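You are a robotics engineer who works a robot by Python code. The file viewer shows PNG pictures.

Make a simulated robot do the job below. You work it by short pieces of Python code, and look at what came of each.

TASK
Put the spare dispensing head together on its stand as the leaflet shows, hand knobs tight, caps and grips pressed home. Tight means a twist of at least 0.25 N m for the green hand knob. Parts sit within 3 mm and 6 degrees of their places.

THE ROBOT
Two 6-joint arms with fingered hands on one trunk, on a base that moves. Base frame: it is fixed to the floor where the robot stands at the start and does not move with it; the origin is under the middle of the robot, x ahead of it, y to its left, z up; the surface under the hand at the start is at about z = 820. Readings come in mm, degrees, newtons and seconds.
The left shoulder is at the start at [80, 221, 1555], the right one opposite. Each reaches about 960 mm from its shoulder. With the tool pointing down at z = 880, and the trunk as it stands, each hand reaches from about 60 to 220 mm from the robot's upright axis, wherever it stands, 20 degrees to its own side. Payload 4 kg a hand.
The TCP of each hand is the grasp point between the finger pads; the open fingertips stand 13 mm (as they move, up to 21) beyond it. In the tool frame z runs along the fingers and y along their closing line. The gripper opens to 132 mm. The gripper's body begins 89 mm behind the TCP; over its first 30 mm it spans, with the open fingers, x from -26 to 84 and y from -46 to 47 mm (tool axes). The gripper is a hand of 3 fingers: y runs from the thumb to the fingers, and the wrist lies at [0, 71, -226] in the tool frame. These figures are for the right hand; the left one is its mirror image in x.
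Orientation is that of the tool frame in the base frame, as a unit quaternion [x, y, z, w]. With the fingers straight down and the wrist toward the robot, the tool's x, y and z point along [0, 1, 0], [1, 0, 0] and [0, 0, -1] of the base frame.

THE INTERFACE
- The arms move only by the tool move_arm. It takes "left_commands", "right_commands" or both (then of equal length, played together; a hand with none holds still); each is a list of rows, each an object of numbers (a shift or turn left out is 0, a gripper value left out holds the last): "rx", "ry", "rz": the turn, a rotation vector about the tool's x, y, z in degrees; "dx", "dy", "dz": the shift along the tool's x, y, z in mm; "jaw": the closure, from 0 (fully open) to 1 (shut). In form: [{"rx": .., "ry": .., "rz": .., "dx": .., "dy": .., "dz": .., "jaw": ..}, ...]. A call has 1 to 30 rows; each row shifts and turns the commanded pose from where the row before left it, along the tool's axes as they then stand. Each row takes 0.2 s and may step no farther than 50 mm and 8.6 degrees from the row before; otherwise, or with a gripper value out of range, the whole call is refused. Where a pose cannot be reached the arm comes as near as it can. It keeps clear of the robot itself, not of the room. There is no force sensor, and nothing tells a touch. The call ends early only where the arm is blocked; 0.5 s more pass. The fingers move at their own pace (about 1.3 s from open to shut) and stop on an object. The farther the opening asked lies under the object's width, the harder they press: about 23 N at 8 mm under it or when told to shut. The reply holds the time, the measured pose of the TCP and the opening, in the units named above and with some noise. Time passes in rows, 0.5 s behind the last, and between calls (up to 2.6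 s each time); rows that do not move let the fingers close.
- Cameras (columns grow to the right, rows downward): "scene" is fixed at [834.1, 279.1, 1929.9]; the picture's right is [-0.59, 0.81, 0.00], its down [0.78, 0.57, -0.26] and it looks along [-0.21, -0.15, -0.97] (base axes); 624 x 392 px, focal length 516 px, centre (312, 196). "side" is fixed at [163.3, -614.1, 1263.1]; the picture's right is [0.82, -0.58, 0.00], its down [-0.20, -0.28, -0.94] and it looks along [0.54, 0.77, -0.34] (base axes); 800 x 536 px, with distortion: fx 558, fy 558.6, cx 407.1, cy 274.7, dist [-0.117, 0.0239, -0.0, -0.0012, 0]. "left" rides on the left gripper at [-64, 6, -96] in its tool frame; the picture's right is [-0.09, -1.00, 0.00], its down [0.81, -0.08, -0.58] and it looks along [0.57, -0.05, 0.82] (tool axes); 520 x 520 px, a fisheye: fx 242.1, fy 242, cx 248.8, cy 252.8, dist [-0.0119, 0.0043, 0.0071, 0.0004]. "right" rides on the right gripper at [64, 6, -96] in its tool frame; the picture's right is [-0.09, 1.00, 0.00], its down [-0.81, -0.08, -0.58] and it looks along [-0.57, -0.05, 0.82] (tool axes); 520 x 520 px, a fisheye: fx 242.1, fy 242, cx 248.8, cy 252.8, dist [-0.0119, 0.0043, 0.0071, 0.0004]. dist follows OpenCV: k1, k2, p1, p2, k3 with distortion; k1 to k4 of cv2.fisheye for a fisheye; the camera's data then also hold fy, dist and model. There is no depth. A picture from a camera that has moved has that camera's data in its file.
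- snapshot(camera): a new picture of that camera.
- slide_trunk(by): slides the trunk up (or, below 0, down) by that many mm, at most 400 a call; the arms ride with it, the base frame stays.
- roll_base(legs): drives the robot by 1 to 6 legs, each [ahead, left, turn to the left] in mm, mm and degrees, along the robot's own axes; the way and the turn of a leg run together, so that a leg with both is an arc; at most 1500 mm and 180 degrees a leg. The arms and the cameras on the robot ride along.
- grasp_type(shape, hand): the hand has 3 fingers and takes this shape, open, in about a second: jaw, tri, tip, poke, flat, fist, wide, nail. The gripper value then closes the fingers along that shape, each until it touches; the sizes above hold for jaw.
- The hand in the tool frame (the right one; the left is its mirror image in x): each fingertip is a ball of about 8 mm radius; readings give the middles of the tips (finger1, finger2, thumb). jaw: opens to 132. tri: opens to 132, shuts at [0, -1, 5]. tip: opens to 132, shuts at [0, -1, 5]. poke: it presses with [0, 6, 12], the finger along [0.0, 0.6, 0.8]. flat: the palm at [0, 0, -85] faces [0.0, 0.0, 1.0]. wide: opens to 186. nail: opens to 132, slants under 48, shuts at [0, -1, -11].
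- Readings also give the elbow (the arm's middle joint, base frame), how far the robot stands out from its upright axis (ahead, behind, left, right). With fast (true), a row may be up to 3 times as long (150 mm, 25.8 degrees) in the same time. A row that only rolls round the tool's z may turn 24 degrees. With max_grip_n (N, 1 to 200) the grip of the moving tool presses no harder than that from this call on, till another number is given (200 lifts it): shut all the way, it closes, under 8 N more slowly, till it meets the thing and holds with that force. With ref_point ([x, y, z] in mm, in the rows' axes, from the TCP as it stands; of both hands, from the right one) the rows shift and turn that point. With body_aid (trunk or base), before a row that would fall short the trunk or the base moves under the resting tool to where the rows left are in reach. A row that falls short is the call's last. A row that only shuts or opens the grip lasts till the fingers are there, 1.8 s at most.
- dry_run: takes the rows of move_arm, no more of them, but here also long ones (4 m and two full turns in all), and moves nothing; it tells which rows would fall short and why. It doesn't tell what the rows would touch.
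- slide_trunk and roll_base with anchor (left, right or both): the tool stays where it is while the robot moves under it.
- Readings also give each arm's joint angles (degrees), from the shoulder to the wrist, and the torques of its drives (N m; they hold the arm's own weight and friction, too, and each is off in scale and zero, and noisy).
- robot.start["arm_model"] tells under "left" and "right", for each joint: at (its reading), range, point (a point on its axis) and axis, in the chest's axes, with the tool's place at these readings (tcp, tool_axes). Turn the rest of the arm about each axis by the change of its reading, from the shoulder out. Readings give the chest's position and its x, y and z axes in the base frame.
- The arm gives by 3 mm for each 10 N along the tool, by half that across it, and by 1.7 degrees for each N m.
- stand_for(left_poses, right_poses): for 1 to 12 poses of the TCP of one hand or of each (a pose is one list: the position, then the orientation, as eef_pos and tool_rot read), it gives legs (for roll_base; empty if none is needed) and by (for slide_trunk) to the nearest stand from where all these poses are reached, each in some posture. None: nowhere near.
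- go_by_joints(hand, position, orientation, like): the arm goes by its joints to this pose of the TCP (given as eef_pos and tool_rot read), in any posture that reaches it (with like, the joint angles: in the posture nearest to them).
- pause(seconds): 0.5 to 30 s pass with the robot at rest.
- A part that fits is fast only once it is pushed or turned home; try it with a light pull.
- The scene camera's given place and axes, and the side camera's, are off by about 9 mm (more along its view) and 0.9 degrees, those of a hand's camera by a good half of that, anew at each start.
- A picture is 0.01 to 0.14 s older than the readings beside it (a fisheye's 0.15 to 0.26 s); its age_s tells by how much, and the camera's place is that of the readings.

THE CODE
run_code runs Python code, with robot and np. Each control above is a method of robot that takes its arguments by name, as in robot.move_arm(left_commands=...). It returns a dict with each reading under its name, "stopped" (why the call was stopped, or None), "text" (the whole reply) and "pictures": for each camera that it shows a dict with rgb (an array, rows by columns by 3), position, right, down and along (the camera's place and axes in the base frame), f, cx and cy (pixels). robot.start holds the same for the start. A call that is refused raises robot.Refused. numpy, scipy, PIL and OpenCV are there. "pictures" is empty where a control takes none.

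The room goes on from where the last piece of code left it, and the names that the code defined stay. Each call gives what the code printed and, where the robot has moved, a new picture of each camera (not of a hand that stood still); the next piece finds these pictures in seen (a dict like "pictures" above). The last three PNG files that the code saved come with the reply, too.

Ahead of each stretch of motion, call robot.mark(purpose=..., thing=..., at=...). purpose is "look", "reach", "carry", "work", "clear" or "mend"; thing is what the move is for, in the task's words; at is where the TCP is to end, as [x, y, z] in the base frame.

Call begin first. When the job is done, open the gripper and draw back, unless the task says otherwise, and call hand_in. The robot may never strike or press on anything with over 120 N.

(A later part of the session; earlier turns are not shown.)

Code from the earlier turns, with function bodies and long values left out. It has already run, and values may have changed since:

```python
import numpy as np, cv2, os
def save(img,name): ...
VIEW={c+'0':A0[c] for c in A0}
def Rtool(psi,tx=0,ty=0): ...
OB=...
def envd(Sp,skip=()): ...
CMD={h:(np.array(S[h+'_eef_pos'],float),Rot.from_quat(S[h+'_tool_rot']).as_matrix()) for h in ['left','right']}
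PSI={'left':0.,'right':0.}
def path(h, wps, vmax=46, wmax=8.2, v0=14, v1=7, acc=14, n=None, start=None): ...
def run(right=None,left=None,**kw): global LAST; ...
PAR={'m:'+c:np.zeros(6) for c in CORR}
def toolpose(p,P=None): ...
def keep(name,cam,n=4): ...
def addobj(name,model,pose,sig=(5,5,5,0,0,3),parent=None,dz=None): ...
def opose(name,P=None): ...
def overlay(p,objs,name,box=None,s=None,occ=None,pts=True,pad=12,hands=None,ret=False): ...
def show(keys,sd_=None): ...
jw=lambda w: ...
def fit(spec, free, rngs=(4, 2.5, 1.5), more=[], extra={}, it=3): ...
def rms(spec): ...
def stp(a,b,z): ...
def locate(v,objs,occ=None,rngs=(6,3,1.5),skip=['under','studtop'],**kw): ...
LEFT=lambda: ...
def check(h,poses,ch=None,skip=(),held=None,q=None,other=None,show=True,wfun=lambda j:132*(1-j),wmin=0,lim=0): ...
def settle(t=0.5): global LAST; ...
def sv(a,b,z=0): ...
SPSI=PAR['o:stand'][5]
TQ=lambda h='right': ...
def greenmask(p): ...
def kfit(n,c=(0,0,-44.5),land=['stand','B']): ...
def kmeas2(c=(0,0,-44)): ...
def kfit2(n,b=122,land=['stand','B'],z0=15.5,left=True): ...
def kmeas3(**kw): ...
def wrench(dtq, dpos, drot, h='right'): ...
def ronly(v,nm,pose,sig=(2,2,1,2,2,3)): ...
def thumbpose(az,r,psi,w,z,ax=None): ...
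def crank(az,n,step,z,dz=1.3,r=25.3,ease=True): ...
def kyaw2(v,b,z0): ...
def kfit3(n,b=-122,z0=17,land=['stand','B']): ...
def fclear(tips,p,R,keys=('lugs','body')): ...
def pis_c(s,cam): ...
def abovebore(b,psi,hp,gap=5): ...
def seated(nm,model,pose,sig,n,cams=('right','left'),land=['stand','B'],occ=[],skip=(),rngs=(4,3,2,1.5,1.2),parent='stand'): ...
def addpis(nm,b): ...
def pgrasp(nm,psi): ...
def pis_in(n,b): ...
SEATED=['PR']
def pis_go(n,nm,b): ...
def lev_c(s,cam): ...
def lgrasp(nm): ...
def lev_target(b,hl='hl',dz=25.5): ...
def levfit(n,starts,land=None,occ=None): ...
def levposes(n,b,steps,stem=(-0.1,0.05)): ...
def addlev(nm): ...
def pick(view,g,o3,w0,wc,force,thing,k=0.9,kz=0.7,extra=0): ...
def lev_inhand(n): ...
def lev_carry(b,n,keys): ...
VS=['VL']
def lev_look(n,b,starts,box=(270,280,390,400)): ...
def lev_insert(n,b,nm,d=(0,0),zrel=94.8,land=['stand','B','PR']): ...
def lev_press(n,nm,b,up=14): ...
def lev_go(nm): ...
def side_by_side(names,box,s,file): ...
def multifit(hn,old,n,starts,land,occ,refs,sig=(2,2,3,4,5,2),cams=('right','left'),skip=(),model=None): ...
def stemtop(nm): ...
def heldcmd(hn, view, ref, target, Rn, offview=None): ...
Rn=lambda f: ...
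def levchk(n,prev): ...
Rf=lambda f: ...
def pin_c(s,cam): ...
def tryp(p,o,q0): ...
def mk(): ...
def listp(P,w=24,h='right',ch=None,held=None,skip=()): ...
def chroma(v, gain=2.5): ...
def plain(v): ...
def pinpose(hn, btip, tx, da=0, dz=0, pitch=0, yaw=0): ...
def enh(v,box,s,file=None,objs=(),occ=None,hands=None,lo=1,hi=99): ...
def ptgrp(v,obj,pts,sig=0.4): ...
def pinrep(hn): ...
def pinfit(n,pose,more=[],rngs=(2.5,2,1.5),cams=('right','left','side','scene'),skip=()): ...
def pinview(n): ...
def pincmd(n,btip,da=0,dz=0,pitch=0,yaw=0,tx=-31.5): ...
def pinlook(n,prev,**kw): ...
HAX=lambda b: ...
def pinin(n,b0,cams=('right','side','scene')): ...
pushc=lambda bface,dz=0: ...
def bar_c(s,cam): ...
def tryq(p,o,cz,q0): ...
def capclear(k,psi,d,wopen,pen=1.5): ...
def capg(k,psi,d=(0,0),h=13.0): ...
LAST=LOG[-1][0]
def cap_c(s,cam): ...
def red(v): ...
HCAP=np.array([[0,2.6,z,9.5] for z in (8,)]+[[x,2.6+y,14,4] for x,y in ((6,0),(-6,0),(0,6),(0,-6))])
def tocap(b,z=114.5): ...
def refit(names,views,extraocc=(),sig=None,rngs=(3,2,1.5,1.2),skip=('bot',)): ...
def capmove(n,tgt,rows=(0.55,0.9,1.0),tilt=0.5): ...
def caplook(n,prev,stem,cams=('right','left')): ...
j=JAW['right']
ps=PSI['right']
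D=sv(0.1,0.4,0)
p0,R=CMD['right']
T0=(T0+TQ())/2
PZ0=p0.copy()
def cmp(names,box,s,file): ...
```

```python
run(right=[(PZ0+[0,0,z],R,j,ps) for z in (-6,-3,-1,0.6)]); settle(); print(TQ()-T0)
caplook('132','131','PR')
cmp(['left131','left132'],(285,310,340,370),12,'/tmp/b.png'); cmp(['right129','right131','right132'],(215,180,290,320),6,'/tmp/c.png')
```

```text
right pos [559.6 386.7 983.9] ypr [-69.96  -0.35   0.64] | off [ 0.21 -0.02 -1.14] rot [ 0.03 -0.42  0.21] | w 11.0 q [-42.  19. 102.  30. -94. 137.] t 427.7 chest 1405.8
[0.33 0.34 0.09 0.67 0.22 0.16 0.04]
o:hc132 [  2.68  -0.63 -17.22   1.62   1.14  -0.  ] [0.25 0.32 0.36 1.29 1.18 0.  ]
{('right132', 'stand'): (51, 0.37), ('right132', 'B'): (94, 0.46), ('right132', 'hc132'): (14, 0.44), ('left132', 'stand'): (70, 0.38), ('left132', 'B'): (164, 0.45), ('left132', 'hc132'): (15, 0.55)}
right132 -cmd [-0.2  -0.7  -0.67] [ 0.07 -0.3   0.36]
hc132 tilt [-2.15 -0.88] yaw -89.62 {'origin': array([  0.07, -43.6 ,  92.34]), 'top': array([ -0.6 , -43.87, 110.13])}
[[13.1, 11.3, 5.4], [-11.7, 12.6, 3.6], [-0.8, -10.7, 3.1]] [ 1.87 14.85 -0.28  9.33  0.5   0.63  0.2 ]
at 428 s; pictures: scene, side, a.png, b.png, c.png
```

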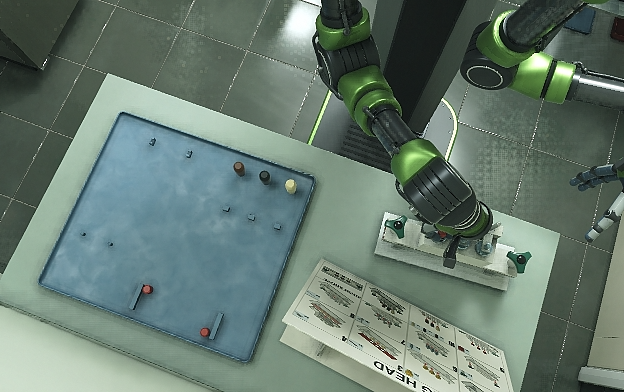

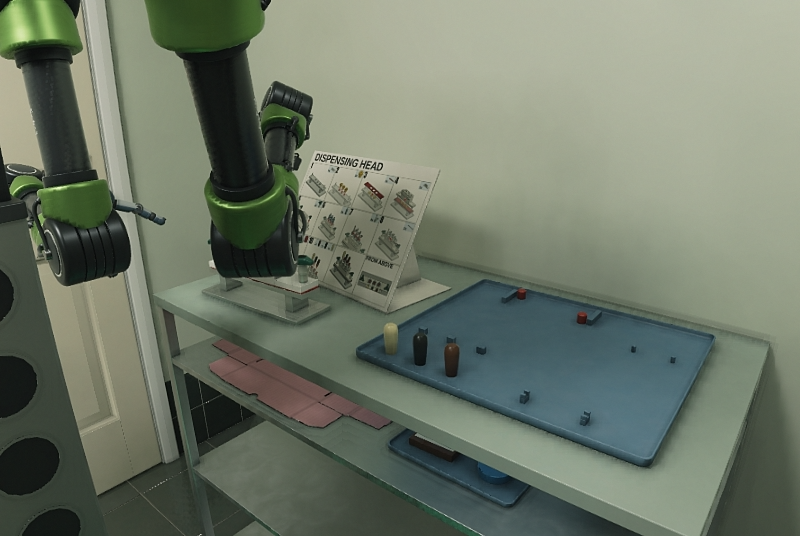

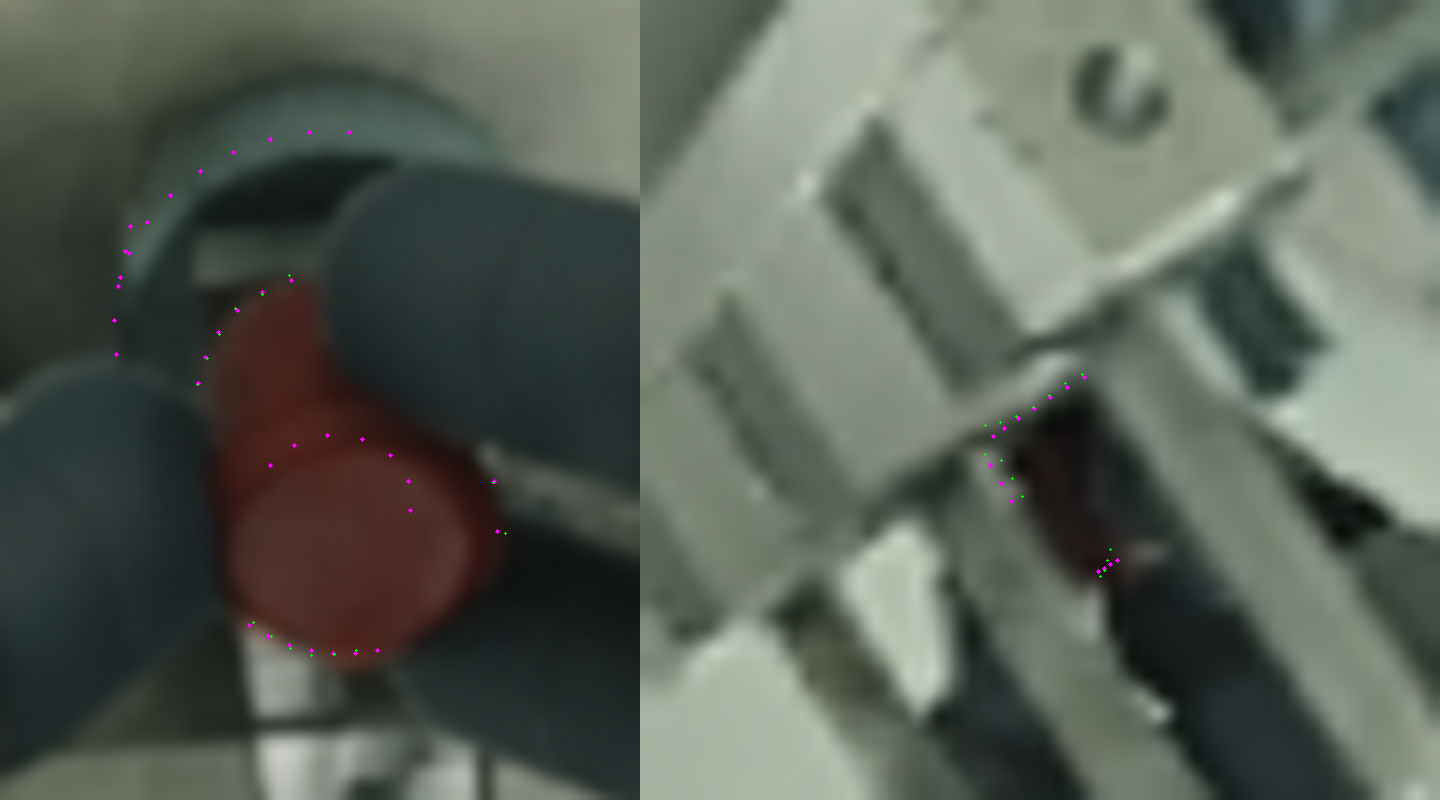

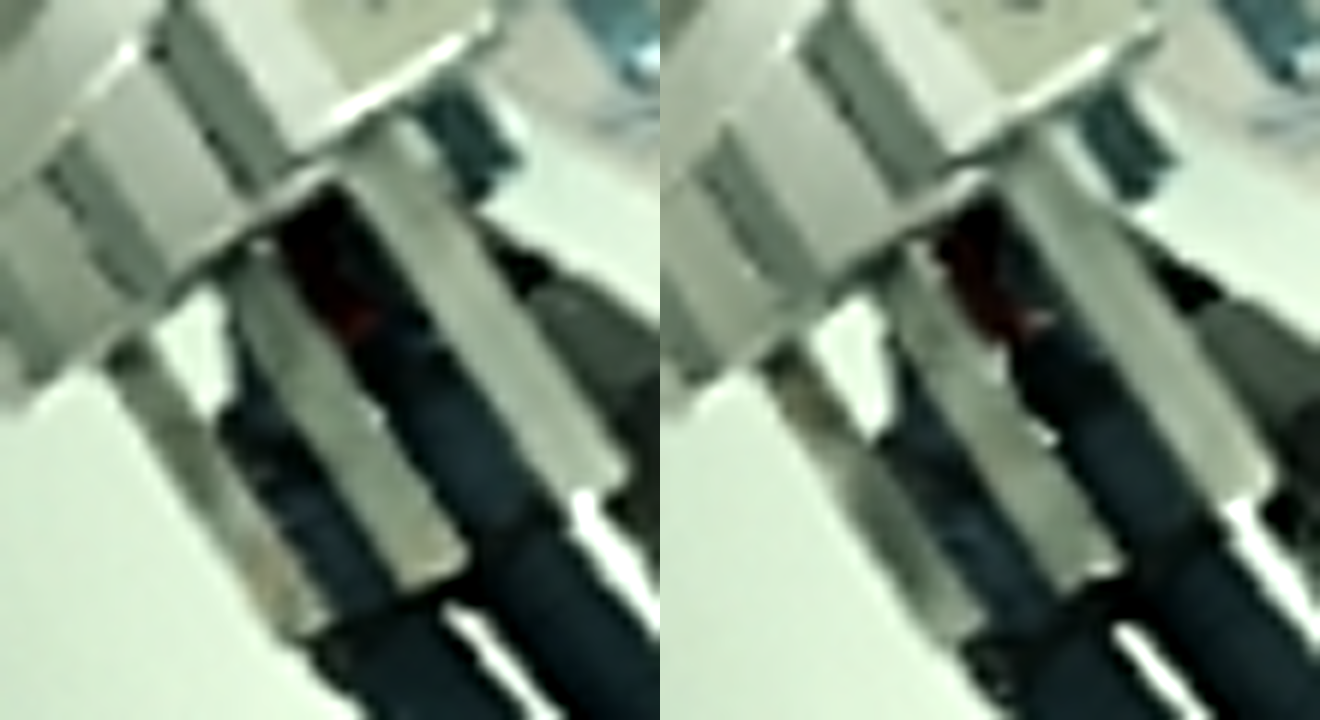

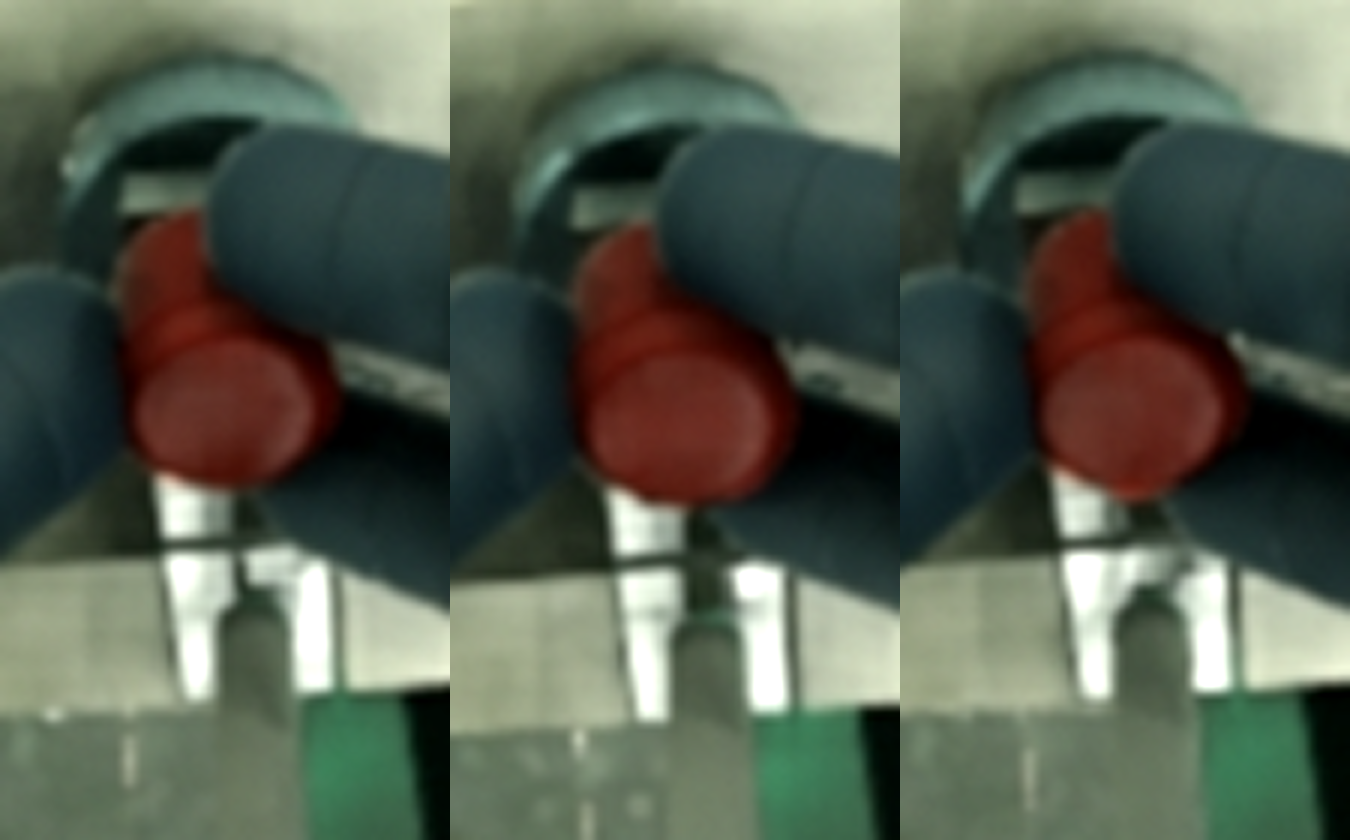

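```python
run(right=[(PZ0+[0,0,z],R,j,ps) for z in (2.2,3.6)]); settle(); print(TQ()-T0)
caplook('133','132','PR')
cmp(['left132','left133'],(285,310,340,370),12,'/tmp/b.png'); cmp(['right132','right133'],(215,180,290,320),6,'/tmp/c.png')
```

```text
right pos [559.1 387.3 986.7] ypr [-69.96  -0.35   0.64] | off [-0.29  0.58 -1.34] rot [ 0.03 -0.42  0.21] | w 11.0 q [-42.  19. 102.  30. -94. 137.] t 429.1 chest 1405.8
[-0.26  1.58 -0.35  1.26  0.18  0.24 -0.03]
o:hc133 [  2.81  -0.41 -16.95   1.08   1.08  -0.  ] [0.24 0.32 0.35 1.27 1.19 0.  ]
{('right133', 'stand'): (52, 0.39), ('right133', 'B'): (103, 0.46), ('right133', 'hc133'): (14, 0.42), ('left133', 'stand'): (66, 0.41), ('left133', 'B'): (161, 0.41), ('left133', 'hc133'): (18, 0.48)}
right133 -cmd [-0.43 -0.67 -1.03] [ 0.04 -0.32  0.37]
hc133 tilt [-1.62 -0.78] yaw -89.61 {'origin': array([  0.08, -43.63,  95.25]), 'top': array([ -0.42, -43.87, 113.04])}
[[13.1, 11.3, 5.4], [-11.7, 12.6, 3.6], [-0.8, -10.7, 3.1]] [ 1.28 16.09 -0.72  9.92  0.46  0.72  0.13]
at 430 s; pictures: scene, side, a.png, b.png, c.png
```

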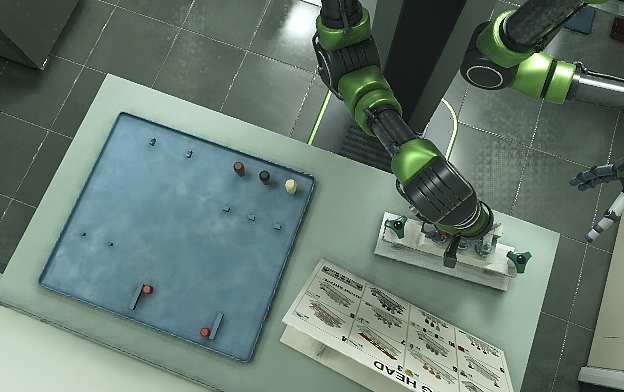

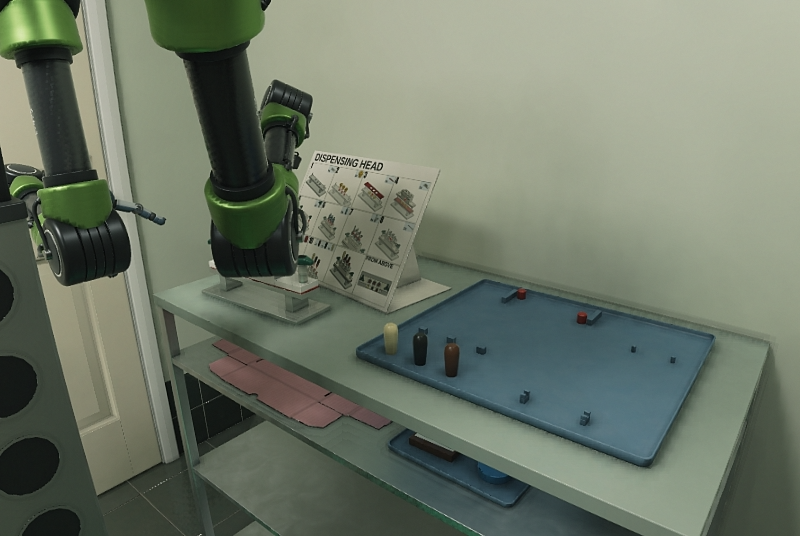

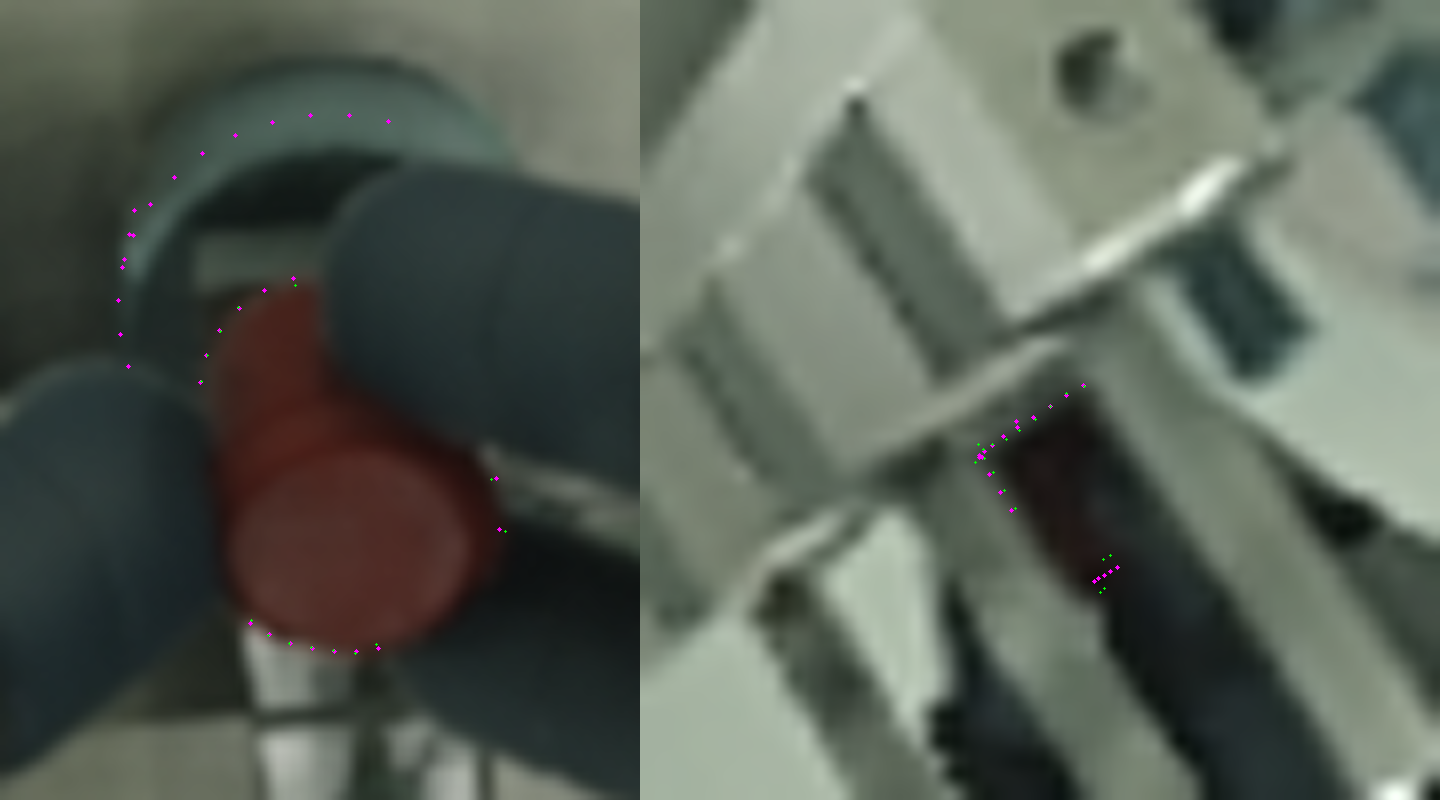

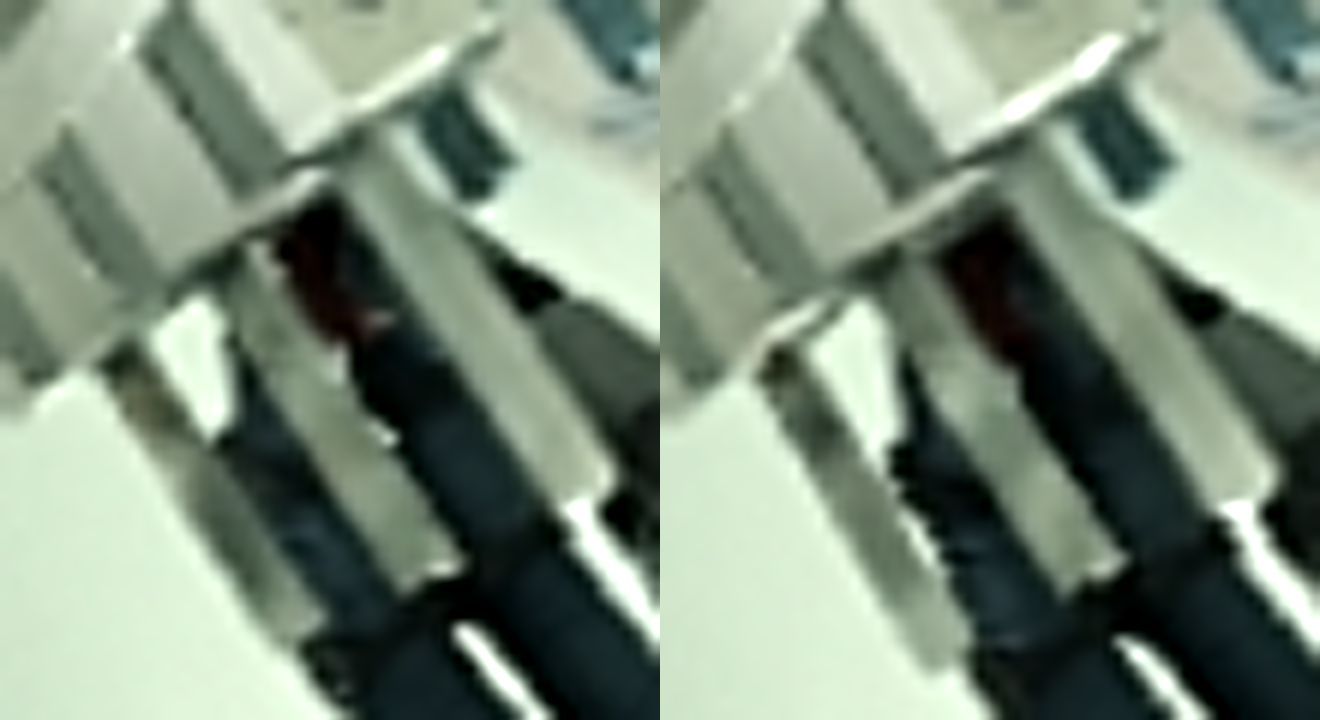

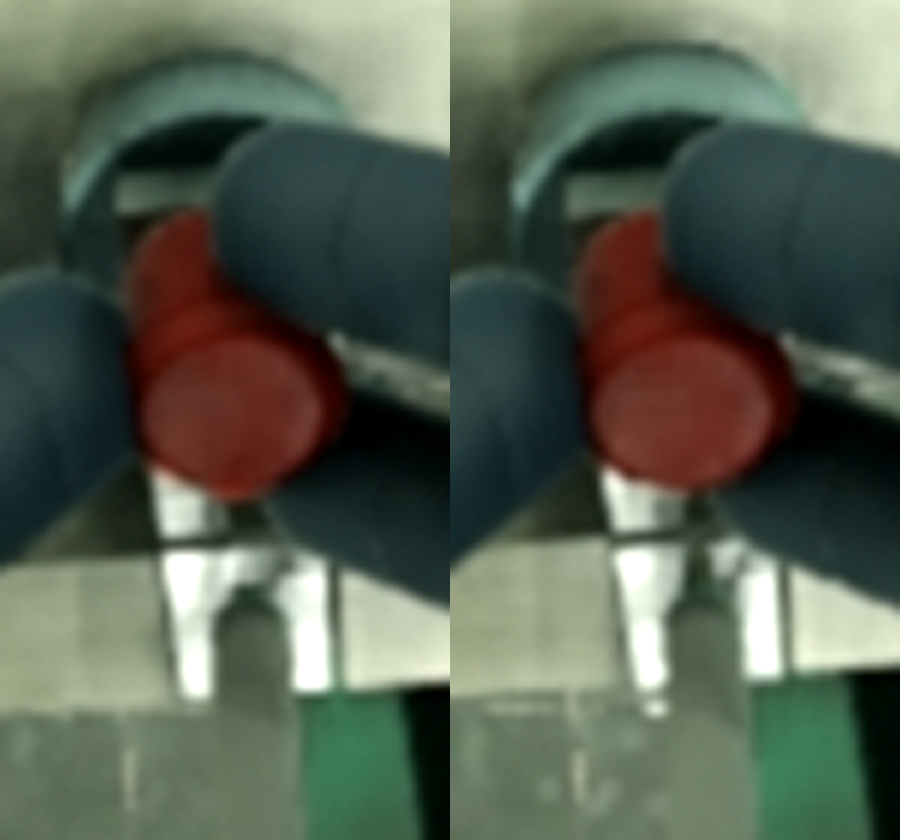

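```python
run(right=[(PZ0+[0,0,z],R,j,ps) for z in (1.2,-1,-2.5)]); print(TQ()-T0)
robot.mark(purpose='clear',thing='red cap',at=[float(x) for x in PZ0+[0,0,40]])
run(right=[(PZ0+[0,0,-2.5],R,jw(22),ps)]); print(LAST['right_fingertips'])
for k in ('c2','c3'): OB[k]=('c',opose(k)[0][:2].copy(),9.0,825,842.8)
for k in ('rest1','rest2'): t,R_=opose(k); OB[k]=('b',t+[0,0,5.65],R_,np.array([27.3,4.6,5.65]))
OB.pop('c1'); OB['CR']=('c',stp(0.3,-43.6,0)[:2],9.2,968,986.3)
def capclear(k,psi,d,wopen,pen=1.5):
    c=opose(k)[0]; ey=np.array([np.cos(np.radians(psi)),np.sin(np.radians(psi)),0]); ex=np.array([-ey[1],ey[0],0]); rr=17-pen; yf=np.sqrt(rr*rr-144); h=(rr+yf)/2; g=c+np.r_[d,13]-ey*(h-yf)
    out=[]
    for y in np.linspace(h,wopen/2+8.3,5):
        Sp=np.array([[*(g+ex*12+ey*y),8],[*(g-ex*12+ey*y),8],[*(g-ey*y),8]]); e=envd(Sp); out.append(min(e['rest1'],e['rest2'],e['rim']))
    return min(out),e[k],g,np.round(out,1)
for dm in (3,4,5): print(dm,capclear('c2',-168.5,dm*np.array([np.cos(np.radians(186)),np.sin(np.radians(186))]),28))
```

```text
right pos [558.1 387.  982.4] ypr [-69.96  -0.23   0.66] | off [-1.29  0.28  0.46] rot [ 0.15 -0.4   0.21] | w 11.1 q [-42.  19. 102.  30. -93. 136.] t 430.4 chest 1406.0
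[-0.23 -2.31 -0.26 -1.37 -0.02 -0.09  0.  ]
right pos [558.3 387.  981.8] ypr [-69.96  -0.21   0.54] | off [-1.09  0.28 -0.14] rot [ 0.13 -0.28  0.21] | w 20.0 q [-42.  19. 102.  30. -93. 136.] t 431.8 chest 1405.9
[[11.8, 18.2, 5.6], [-12.2, 17.7, 4.7], [0.0, -18.7, 4.3]]
3 (np.float64(0.1118228331819342), np.float64(5.160322709662726), array([980.76, -37.74, 837.9 ]), array([0.1, 2.5, 2.9, 2.7, 2.5]))
4 (np.float64(1.0919160525755771), np.float64(4.166533323957118), array([979.77, -37.85, 837.9 ]), array([1.1, 3.2, 3. , 2.8, 2.6]))
5 (np.float64(2.0759220589101037), np.float64(3.1733577599759215), array([978.77, -37.95, 837.9 ]), array([2.1, 3.4, 3.2, 3. , 2.8]))
at 432 s; pictures: scene, right, side
```

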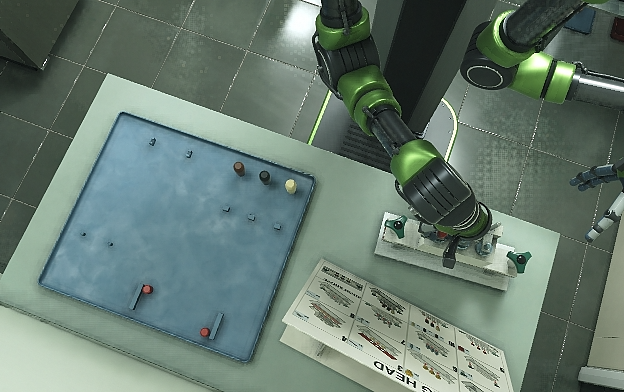

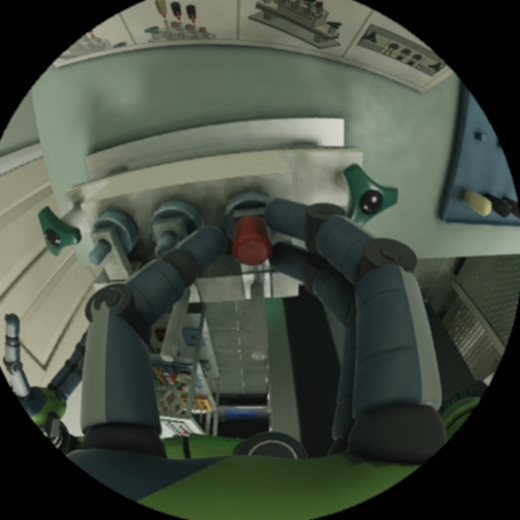

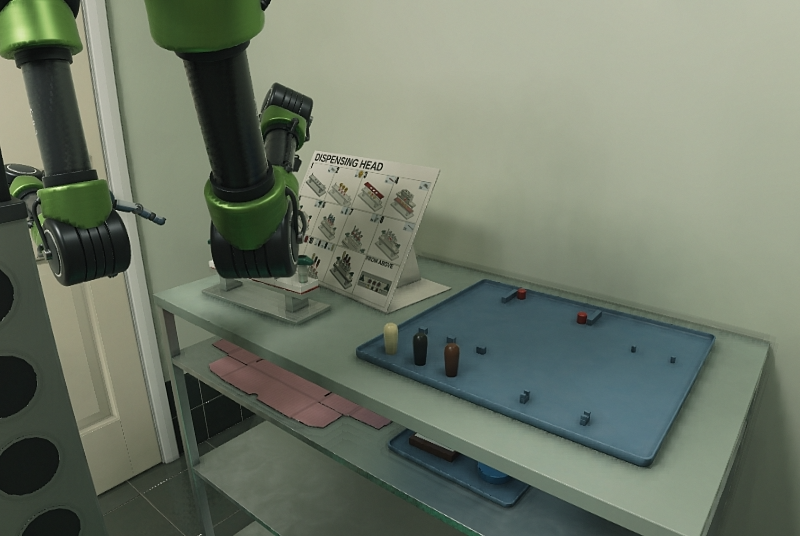

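```python
for cam in ('right','left'): keep(cam+'134',cam,5)
seated('CR','cap',[0.2,-43.6,93.2,0,0,0],(1,1,1.5,1.5,1.5,1e-3),'134',occ=SEATED+VS+['PIN']); CAPS=['CR']; OCC=['stand','B']+SEATED+VS+['PIN']+CAPS
g=capclear('c2',-168.5,4.5*np.array([np.cos(np.radians(186)),np.sin(np.radians(186))]),28)[2]+[0,0,4.5]; pre=g+[0,0,30]-[2.2,.3,1]
p0=CMD['right'][0]
def fromstand(p0,pre,psi,w=28,via=((620,232,1008),(745,80,975))):
    mid=np.array(via[1])*.35+pre*.65+[0,0,14]
    return path('right',[(p0+[0,0,17],(-70.2,0,0),jw(22)),(p0+sv(3,-30,0)+[0,0,31],(-72,0,0),jw(23)),(via[0],(-83,0,0),jw(w)),(via[1],(-70+(psi+70)*.47,0,0),jw(w)),(mid,(-70+(psi+70)*.85,0,0),jw(w)),(pre,(psi,0,0),jw(w))],v0=9,v1=7)
P=fromstand(p0,pre,-168.5); listp(P); check('right',P,other=LEFT(),wmin=22)
robot.mark(purpose='reach',thing='red cap',at=[float(x) for x in g])
run(right=P); settle(); keep('right135','right',5); CO=['c2','c3','rest1','rest2']
sp=locate('right135',CO,occ=CO,rngs=(6,3,1.5))
overlay(VIEW['right135'],CO,'/tmp/a.png',box=(150,140,320,380),occ=CO)
```

```text
o:CR [  0.27 -43.16  92.93  -0.21  -2.13  -0.  ] [0.27 0.18 0.34 0.86 1.17 0.  ]
{('right134', 'CR'): (41, 0.51), ('left134', 'CR'): (27, 0.69)}
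[559. 387. 997.] [-70.  -0.   0.] [-41.  21. 102.  31. -95. 138.] m 20 CR 4.2
[ 569.  368. 1012.] [-71.   0.   0.] [-39.  20. 106.  32. -98. 139.] m 17 CR 12.3
[ 584.  330. 1013.] [-74.   0.   0.] [ -35.   17.  111.   33. -100.  138.] m 15 CR 27.7
[ 597.  289. 1011.] [-77.   0.   0.] [ -30.   14.  115.   34. -102.  138.] m 13 pin 54.8
[ 613.  248. 1009.] [-81.   0.   0.] [ -25.   11.  119.   35. -103.  138.] m 12 kR 58.2
[ 633.  209. 1006.] [-86.   0.   0.] [ -19.    9.  121.   35. -104.  137.] m 11 kR 80.4
[ 657.  173. 1000.] [-93.   0.   0.] [ -13.    8.  121.   35. -103.  137.] m 12 kR 114.5
[684. 139. 993.] [-100.    0.    0.] [  -7.    7.  120.   34. -101.  137.] m 14 leaflet 111.0
[713. 108. 985.] [-108.    0.    0.] [ -2.   8. 118.  32. -99. 138.] m 16 leaflet 106.5
[742.  82. 976.] [-116.    0.    0.] [  2.   9. 115.  30. -95. 140.] m 20 leaflet 109.3
[772.  62. 967.] [-123.    0.    0.] [  4.  11. 111.  27. -91. 142.] m 24 black 122.2
[802.  46. 957.] [-131.    0.    0.] [  6.  13. 106.  24. -87. 146.] m 26 table 120.3
[833.  32. 947.] [-139.    0.    0.] [  8.  16. 100.  21. -82. 150.] m 22 table 109.9
[865.  18. 935.] [-147.    0.    0.] [  9.  19.  94.  17. -76. 155.] m 17 table 97.7
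[900.   1. 919.] [-155.    0.    0.] [ 10.  23.  85.  14. -70. 160.] m 12 table 82.3
[931. -15. 902.] [-161.    0.    0.] [ 11.  27.  76.  11. -64. 163.] m 9 c2 56.0
[953. -26. 888.] [-165.    0.    0.] [ 12.  30.  68.   9. -59. 166.] m 6 c2 33.1
[969. -34. 877.] [-167.    0.    0.] [ 13.  33.  62.   8. -56. 168.] m 4 c2 21.6
[977. -38. 871.] [-168.    0.    0.] [ 13.  34.  58.   7. -53. 169.] m 3 c2 17.1
right 19 rows; ik err 0.0 margin (3.4, 'row', 18, 'J', 5) dq 9 qend [ 13.  34.  58.   7. -53. 169.] [('CR', (3.5, 0)), ('PRs', (8.9, 0)), ('PMs', (10.9, 0)), ('VR', (15.8, 0)), ('VRp', (16.8, 0))]
right pos [979.1 -36.1 874. ] ypr [-168.39    0.34   -0.13] | off [2.03 2.1  2.6 ] rot [ 0.19 -0.31  0.11] | w 26.4 q [ 13.  34.  60.   8. -54. 169.] t 436.8 chest 1406.5
right135 tool [978.67 -36.22 873.19] [-168.37    0.25   -0.14] -cmd [1.6  1.98 1.79] [ 0.19 -0.22  0.13] adj [-0.84 -0.18 -0.45 -0.01  0.03 -0.06] sd [0.11 0.1  0.29]
{('right135', 'c2'): (42, 0.54), ('right135', 'c3'): (47, 0.32), ('right135', 'rest1'): (51, 0.4), ('right135', 'rest2'): (33, 0.33)}
/tmp/a.png right135 box [150, 140, 320, 380] s 4
at 437 s; pictures: scene, right, side, a.png
```

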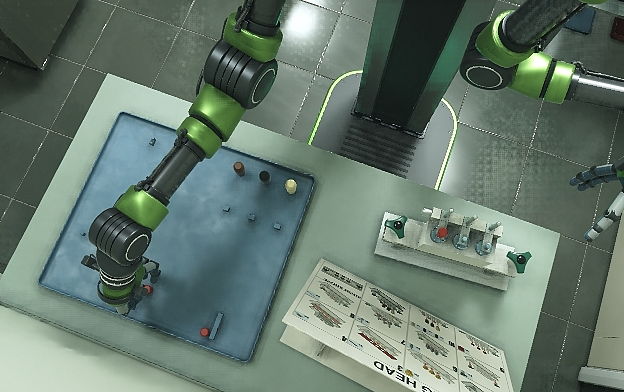

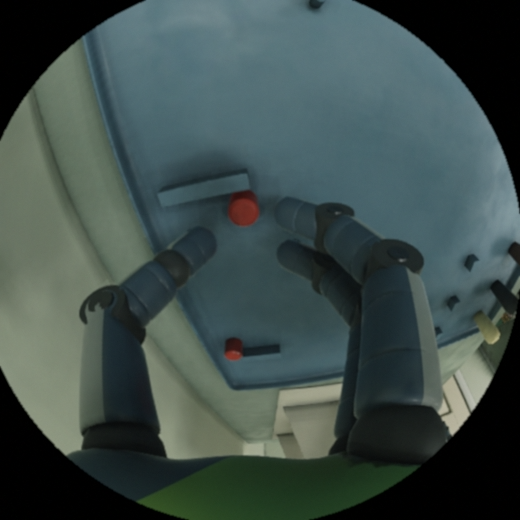

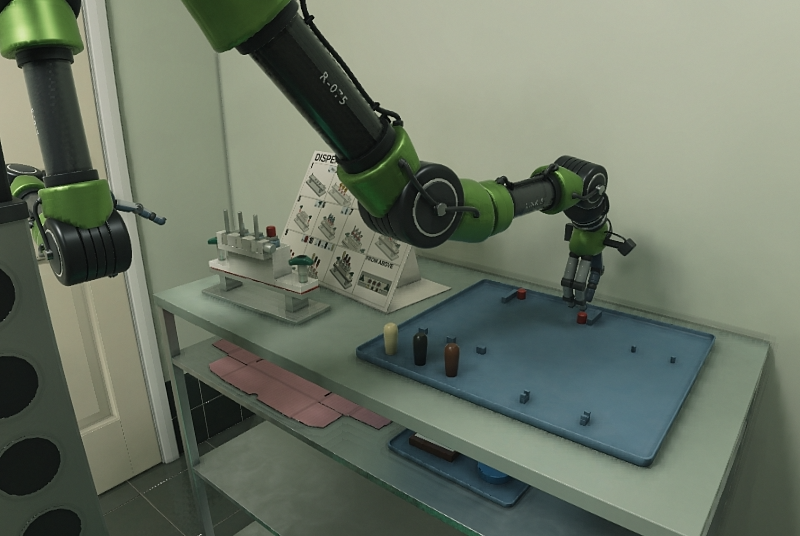

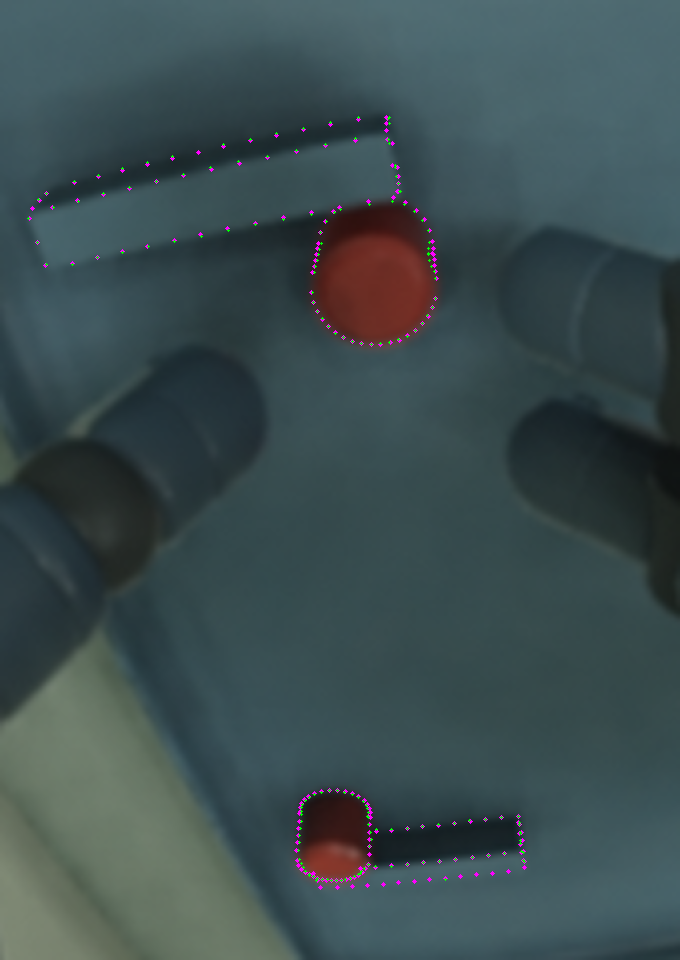

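```python
pick('right135',g,(-168.5,0,0),28,5,10,'red cap',k=0.8,kz=0.6)
def capheld(n,CO):
    keep('right'+n,'right'); locate('right'+n,CO,occ=CO,rngs=(5,3,1.5))
    addobj('hc'+n,'cap',[2.4,0,-17.3,0,0,0],(2,2,1,2,2,1e-3),'right'+n); sp=[('right'+n,'hc'+n,{})]
    G,sd_=fit(sp,['o:hc'+n],(4,3,2,1.5)); show(['o:hc'+n],sd_); rms(sp); print(opose('hc'+n)[0])
    overlay(VIEW['right'+n],['hc'+n]+CO,'/tmp/a.png',box=(190,170,310,300))
capheld('136',['c3','rest1','rest2'])
```

```text
right pos [980.3 -38.2 842.7] ypr [-168.39   -0.11    0.23] | off [2.31 1.28 1.37] rot [-0.06 -0.16  0.24] | w 12.0 q [ 13.  35.  54.   8. -49. 168.] t 439.9 chest 1406.5
[[12.2, 11.3, 4.0], [-11.8, 12.5, 5.2], [0.3, -11.0, 2.9]]
right136 tool [980.14 -37.58 842.1 ] [-168.31   -0.13    0.21] -cmd [2.15 1.9  0.78] [-0.04 -0.13  0.33] adj [-0.38  0.14 -0.46  0.02  0.04  0.01] sd [0.13 0.14 0.29]
{('right136', 'c3'): (46, 0.39), ('right136', 'rest1'): (43, 0.43), ('right136', 'rest2'): (31, 0.36)}
o:hc136 [  2.66  -0.03 -17.52  -0.45   0.91   0.  ] [0.3  0.65 0.86 1.85 1.48 0.  ]
{('right136', 'hc136'): (14, 0.59)}
[977.5  -38.16 824.58]
/tmp/a.png right136 box [190, 170, 310, 300] s 8
at 440 s; pictures: scene, right, side, a.png
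```

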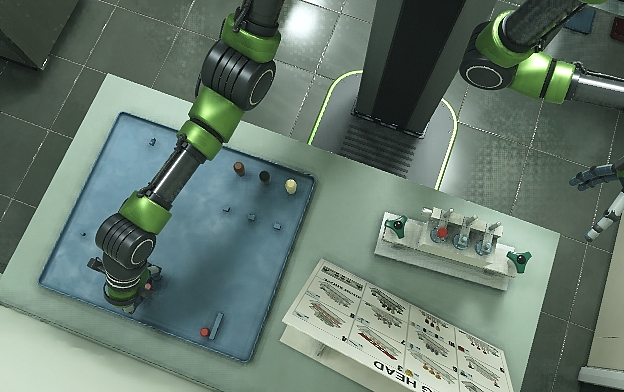

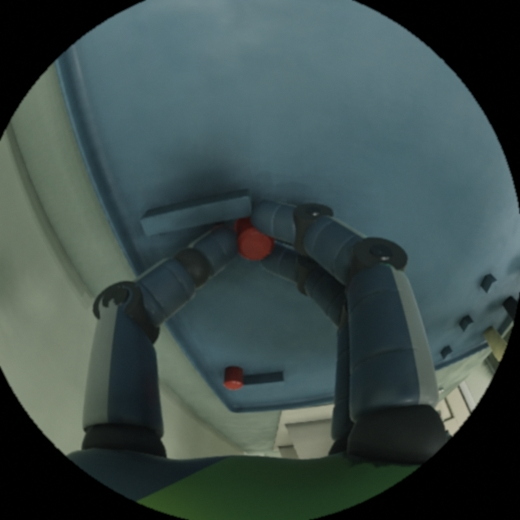

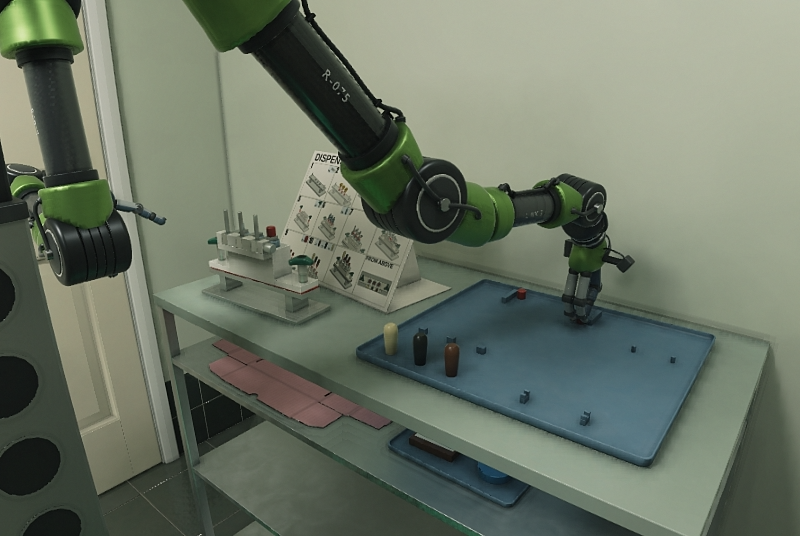

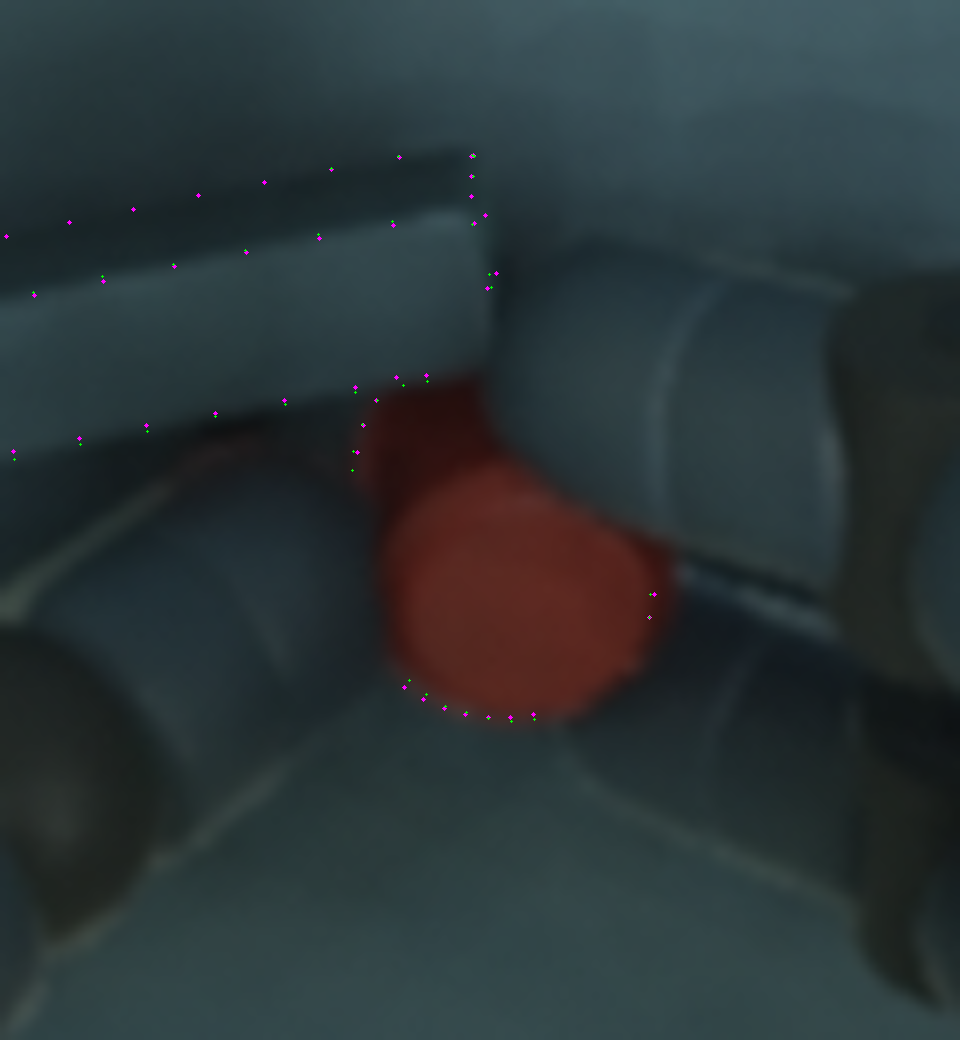

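```python
def carrycap(n,stem,z=111.2,off=(-0.7,-0.9,-0.2),via=((880,-5,935),(735,80,990),(618,235,1016)),skip=()):
    p0=CMD['right'][0]; ps0=PSI['right']; Rn=Rtool(SPSI-90); h=PAR['o:hc'+n]
    e=stp(stem[0],stem[1],z)-Rn@np.array([-0.2,h[0],-h[2]-0.7])-np.array(off); f=lambda s: ps0+(SPSI-90-ps0)*s
    W=[(p0+[-1.5,0,20],(ps0,0,0)),(via[0],(f(.24),0,0)),(via[1],(f(.6),0,0)),(via[2],(f(.89),0,0)),(e+sv(3,-44,0)+[0,0,14],(f(.99),0,0)),(e+sv(0,-7,0)+[0,0,7],(SPSI-90,0,0)),(e,(SPSI-90.3,0.25,-0.1))]
    P=path('right',W,v0=9,v1=4); check('right',P,other=LEFT(),held=HCAP,skip=skip,wmin=10,lim=-1)
    robot.mark(purpose='carry',thing='red cap',at=[float(x) for x in e]); run(right=P); settle()
carrycap('136',(-0.4,1.1),skip=('c2',)); PAR['o:hc136'][2:5]=[-16.8,0,.5]; caplook('137','136','PM')
refit(['PM','PL','VM','VL'],['right137','left137'],extraocc=['hc137']); print([stemtop(k).round(2) for k in SEATED])
```

```text
right 20 rows; ik err 0.0 margin (3.6, 'row', 0, 'J', 5) dq 11 qend [-45.  25.  97.  29. -92. 140.] [('PMs', (2.0, 19)), ('rest1', (5.2, 0)), ('CR', (12.0, 17)), ('VRp', (12.7, 17)), ('VMp', (14.3, 19))]
right pos [ 543.8  428.  1002.7] ypr [-70.19   0.07   0.25] | off [-0.29 -0.63 -0.35] rot [-0.05 -0.38  0.29] | w 9.9 q [-46.  24.  98.  29. -92. 140.] t 445.1 chest 1406.0
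o:hc137 [  2.75   0.92 -17.3   -0.83   2.06   0.  ] [0.17 0.28 0.29 1.15 0.91 0.  ]
{('right137', 'stand'): (47, 0.28), ('right137', 'B'): (87, 0.49), ('right137', 'hc137'): (15, 0.45), ('left137', 'stand'): (64, 0.41), ('left137', 'B'): (164, 0.47), ('left137', 'hc137'): (21, 0.24)}
right137 -cmd [-0.56 -1.71 -0.06] [-0.05 -0.37  0.41]
hc137 tilt [ 0.59 -2.13] yaw -89.90 {'origin': array([  0.65,   0.23, 110.86]), 'top': array([  0.83,  -0.43, 128.65])}
[[11.6, 11.2, 5.1], [-11.6, 11.6, 4.1], [-0.6, -12.0, 3.0]] [ 1.59 16.2  -0.57  8.54  0.32  0.42  0.18]
o:PM [-0.05  0.19 13.16 -0.37 -0.31  0.  ] [0.35 0.34 0.32 0.28 0.27 0.  ]
o:PL [ 0.44 44.2  12.   -0.09  0.48 -0.  ] [0.33 0.32 0.2  0.24 0.25 0.  ]
o:VM [-35.83   0.58  73.47   0.16   1.17   0.11] [0.23 0.2  0.22 0.26 0.34 0.29]
o:VL [-34.98  44.56  74.07   0.1    0.63   0.2 ] [0.22 0.3  0.18 0.51 0.34 0.42]
{('right137', 'PM'): (19, 0.67), ('right137', 'PL'): (31, 0.54), ('right137', 'VM'): (34, 0.43), ('right137', 'VL'): (36, 0.38), ('left137', 'PM'): (14, 0.58), ('left137', 'PL'): (28, 0.44), ('left137', 'VM'): (60, 0.58), ('left137', 'VL'): (72, 0.46)}
[array([  0.87, -43.3 , 107.69]), array([ -0.57,   0.8 , 108.  ]), array([  1.24,  44.35, 106.85])]
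at 446 s; pictures: scene, right, side, a.png
```

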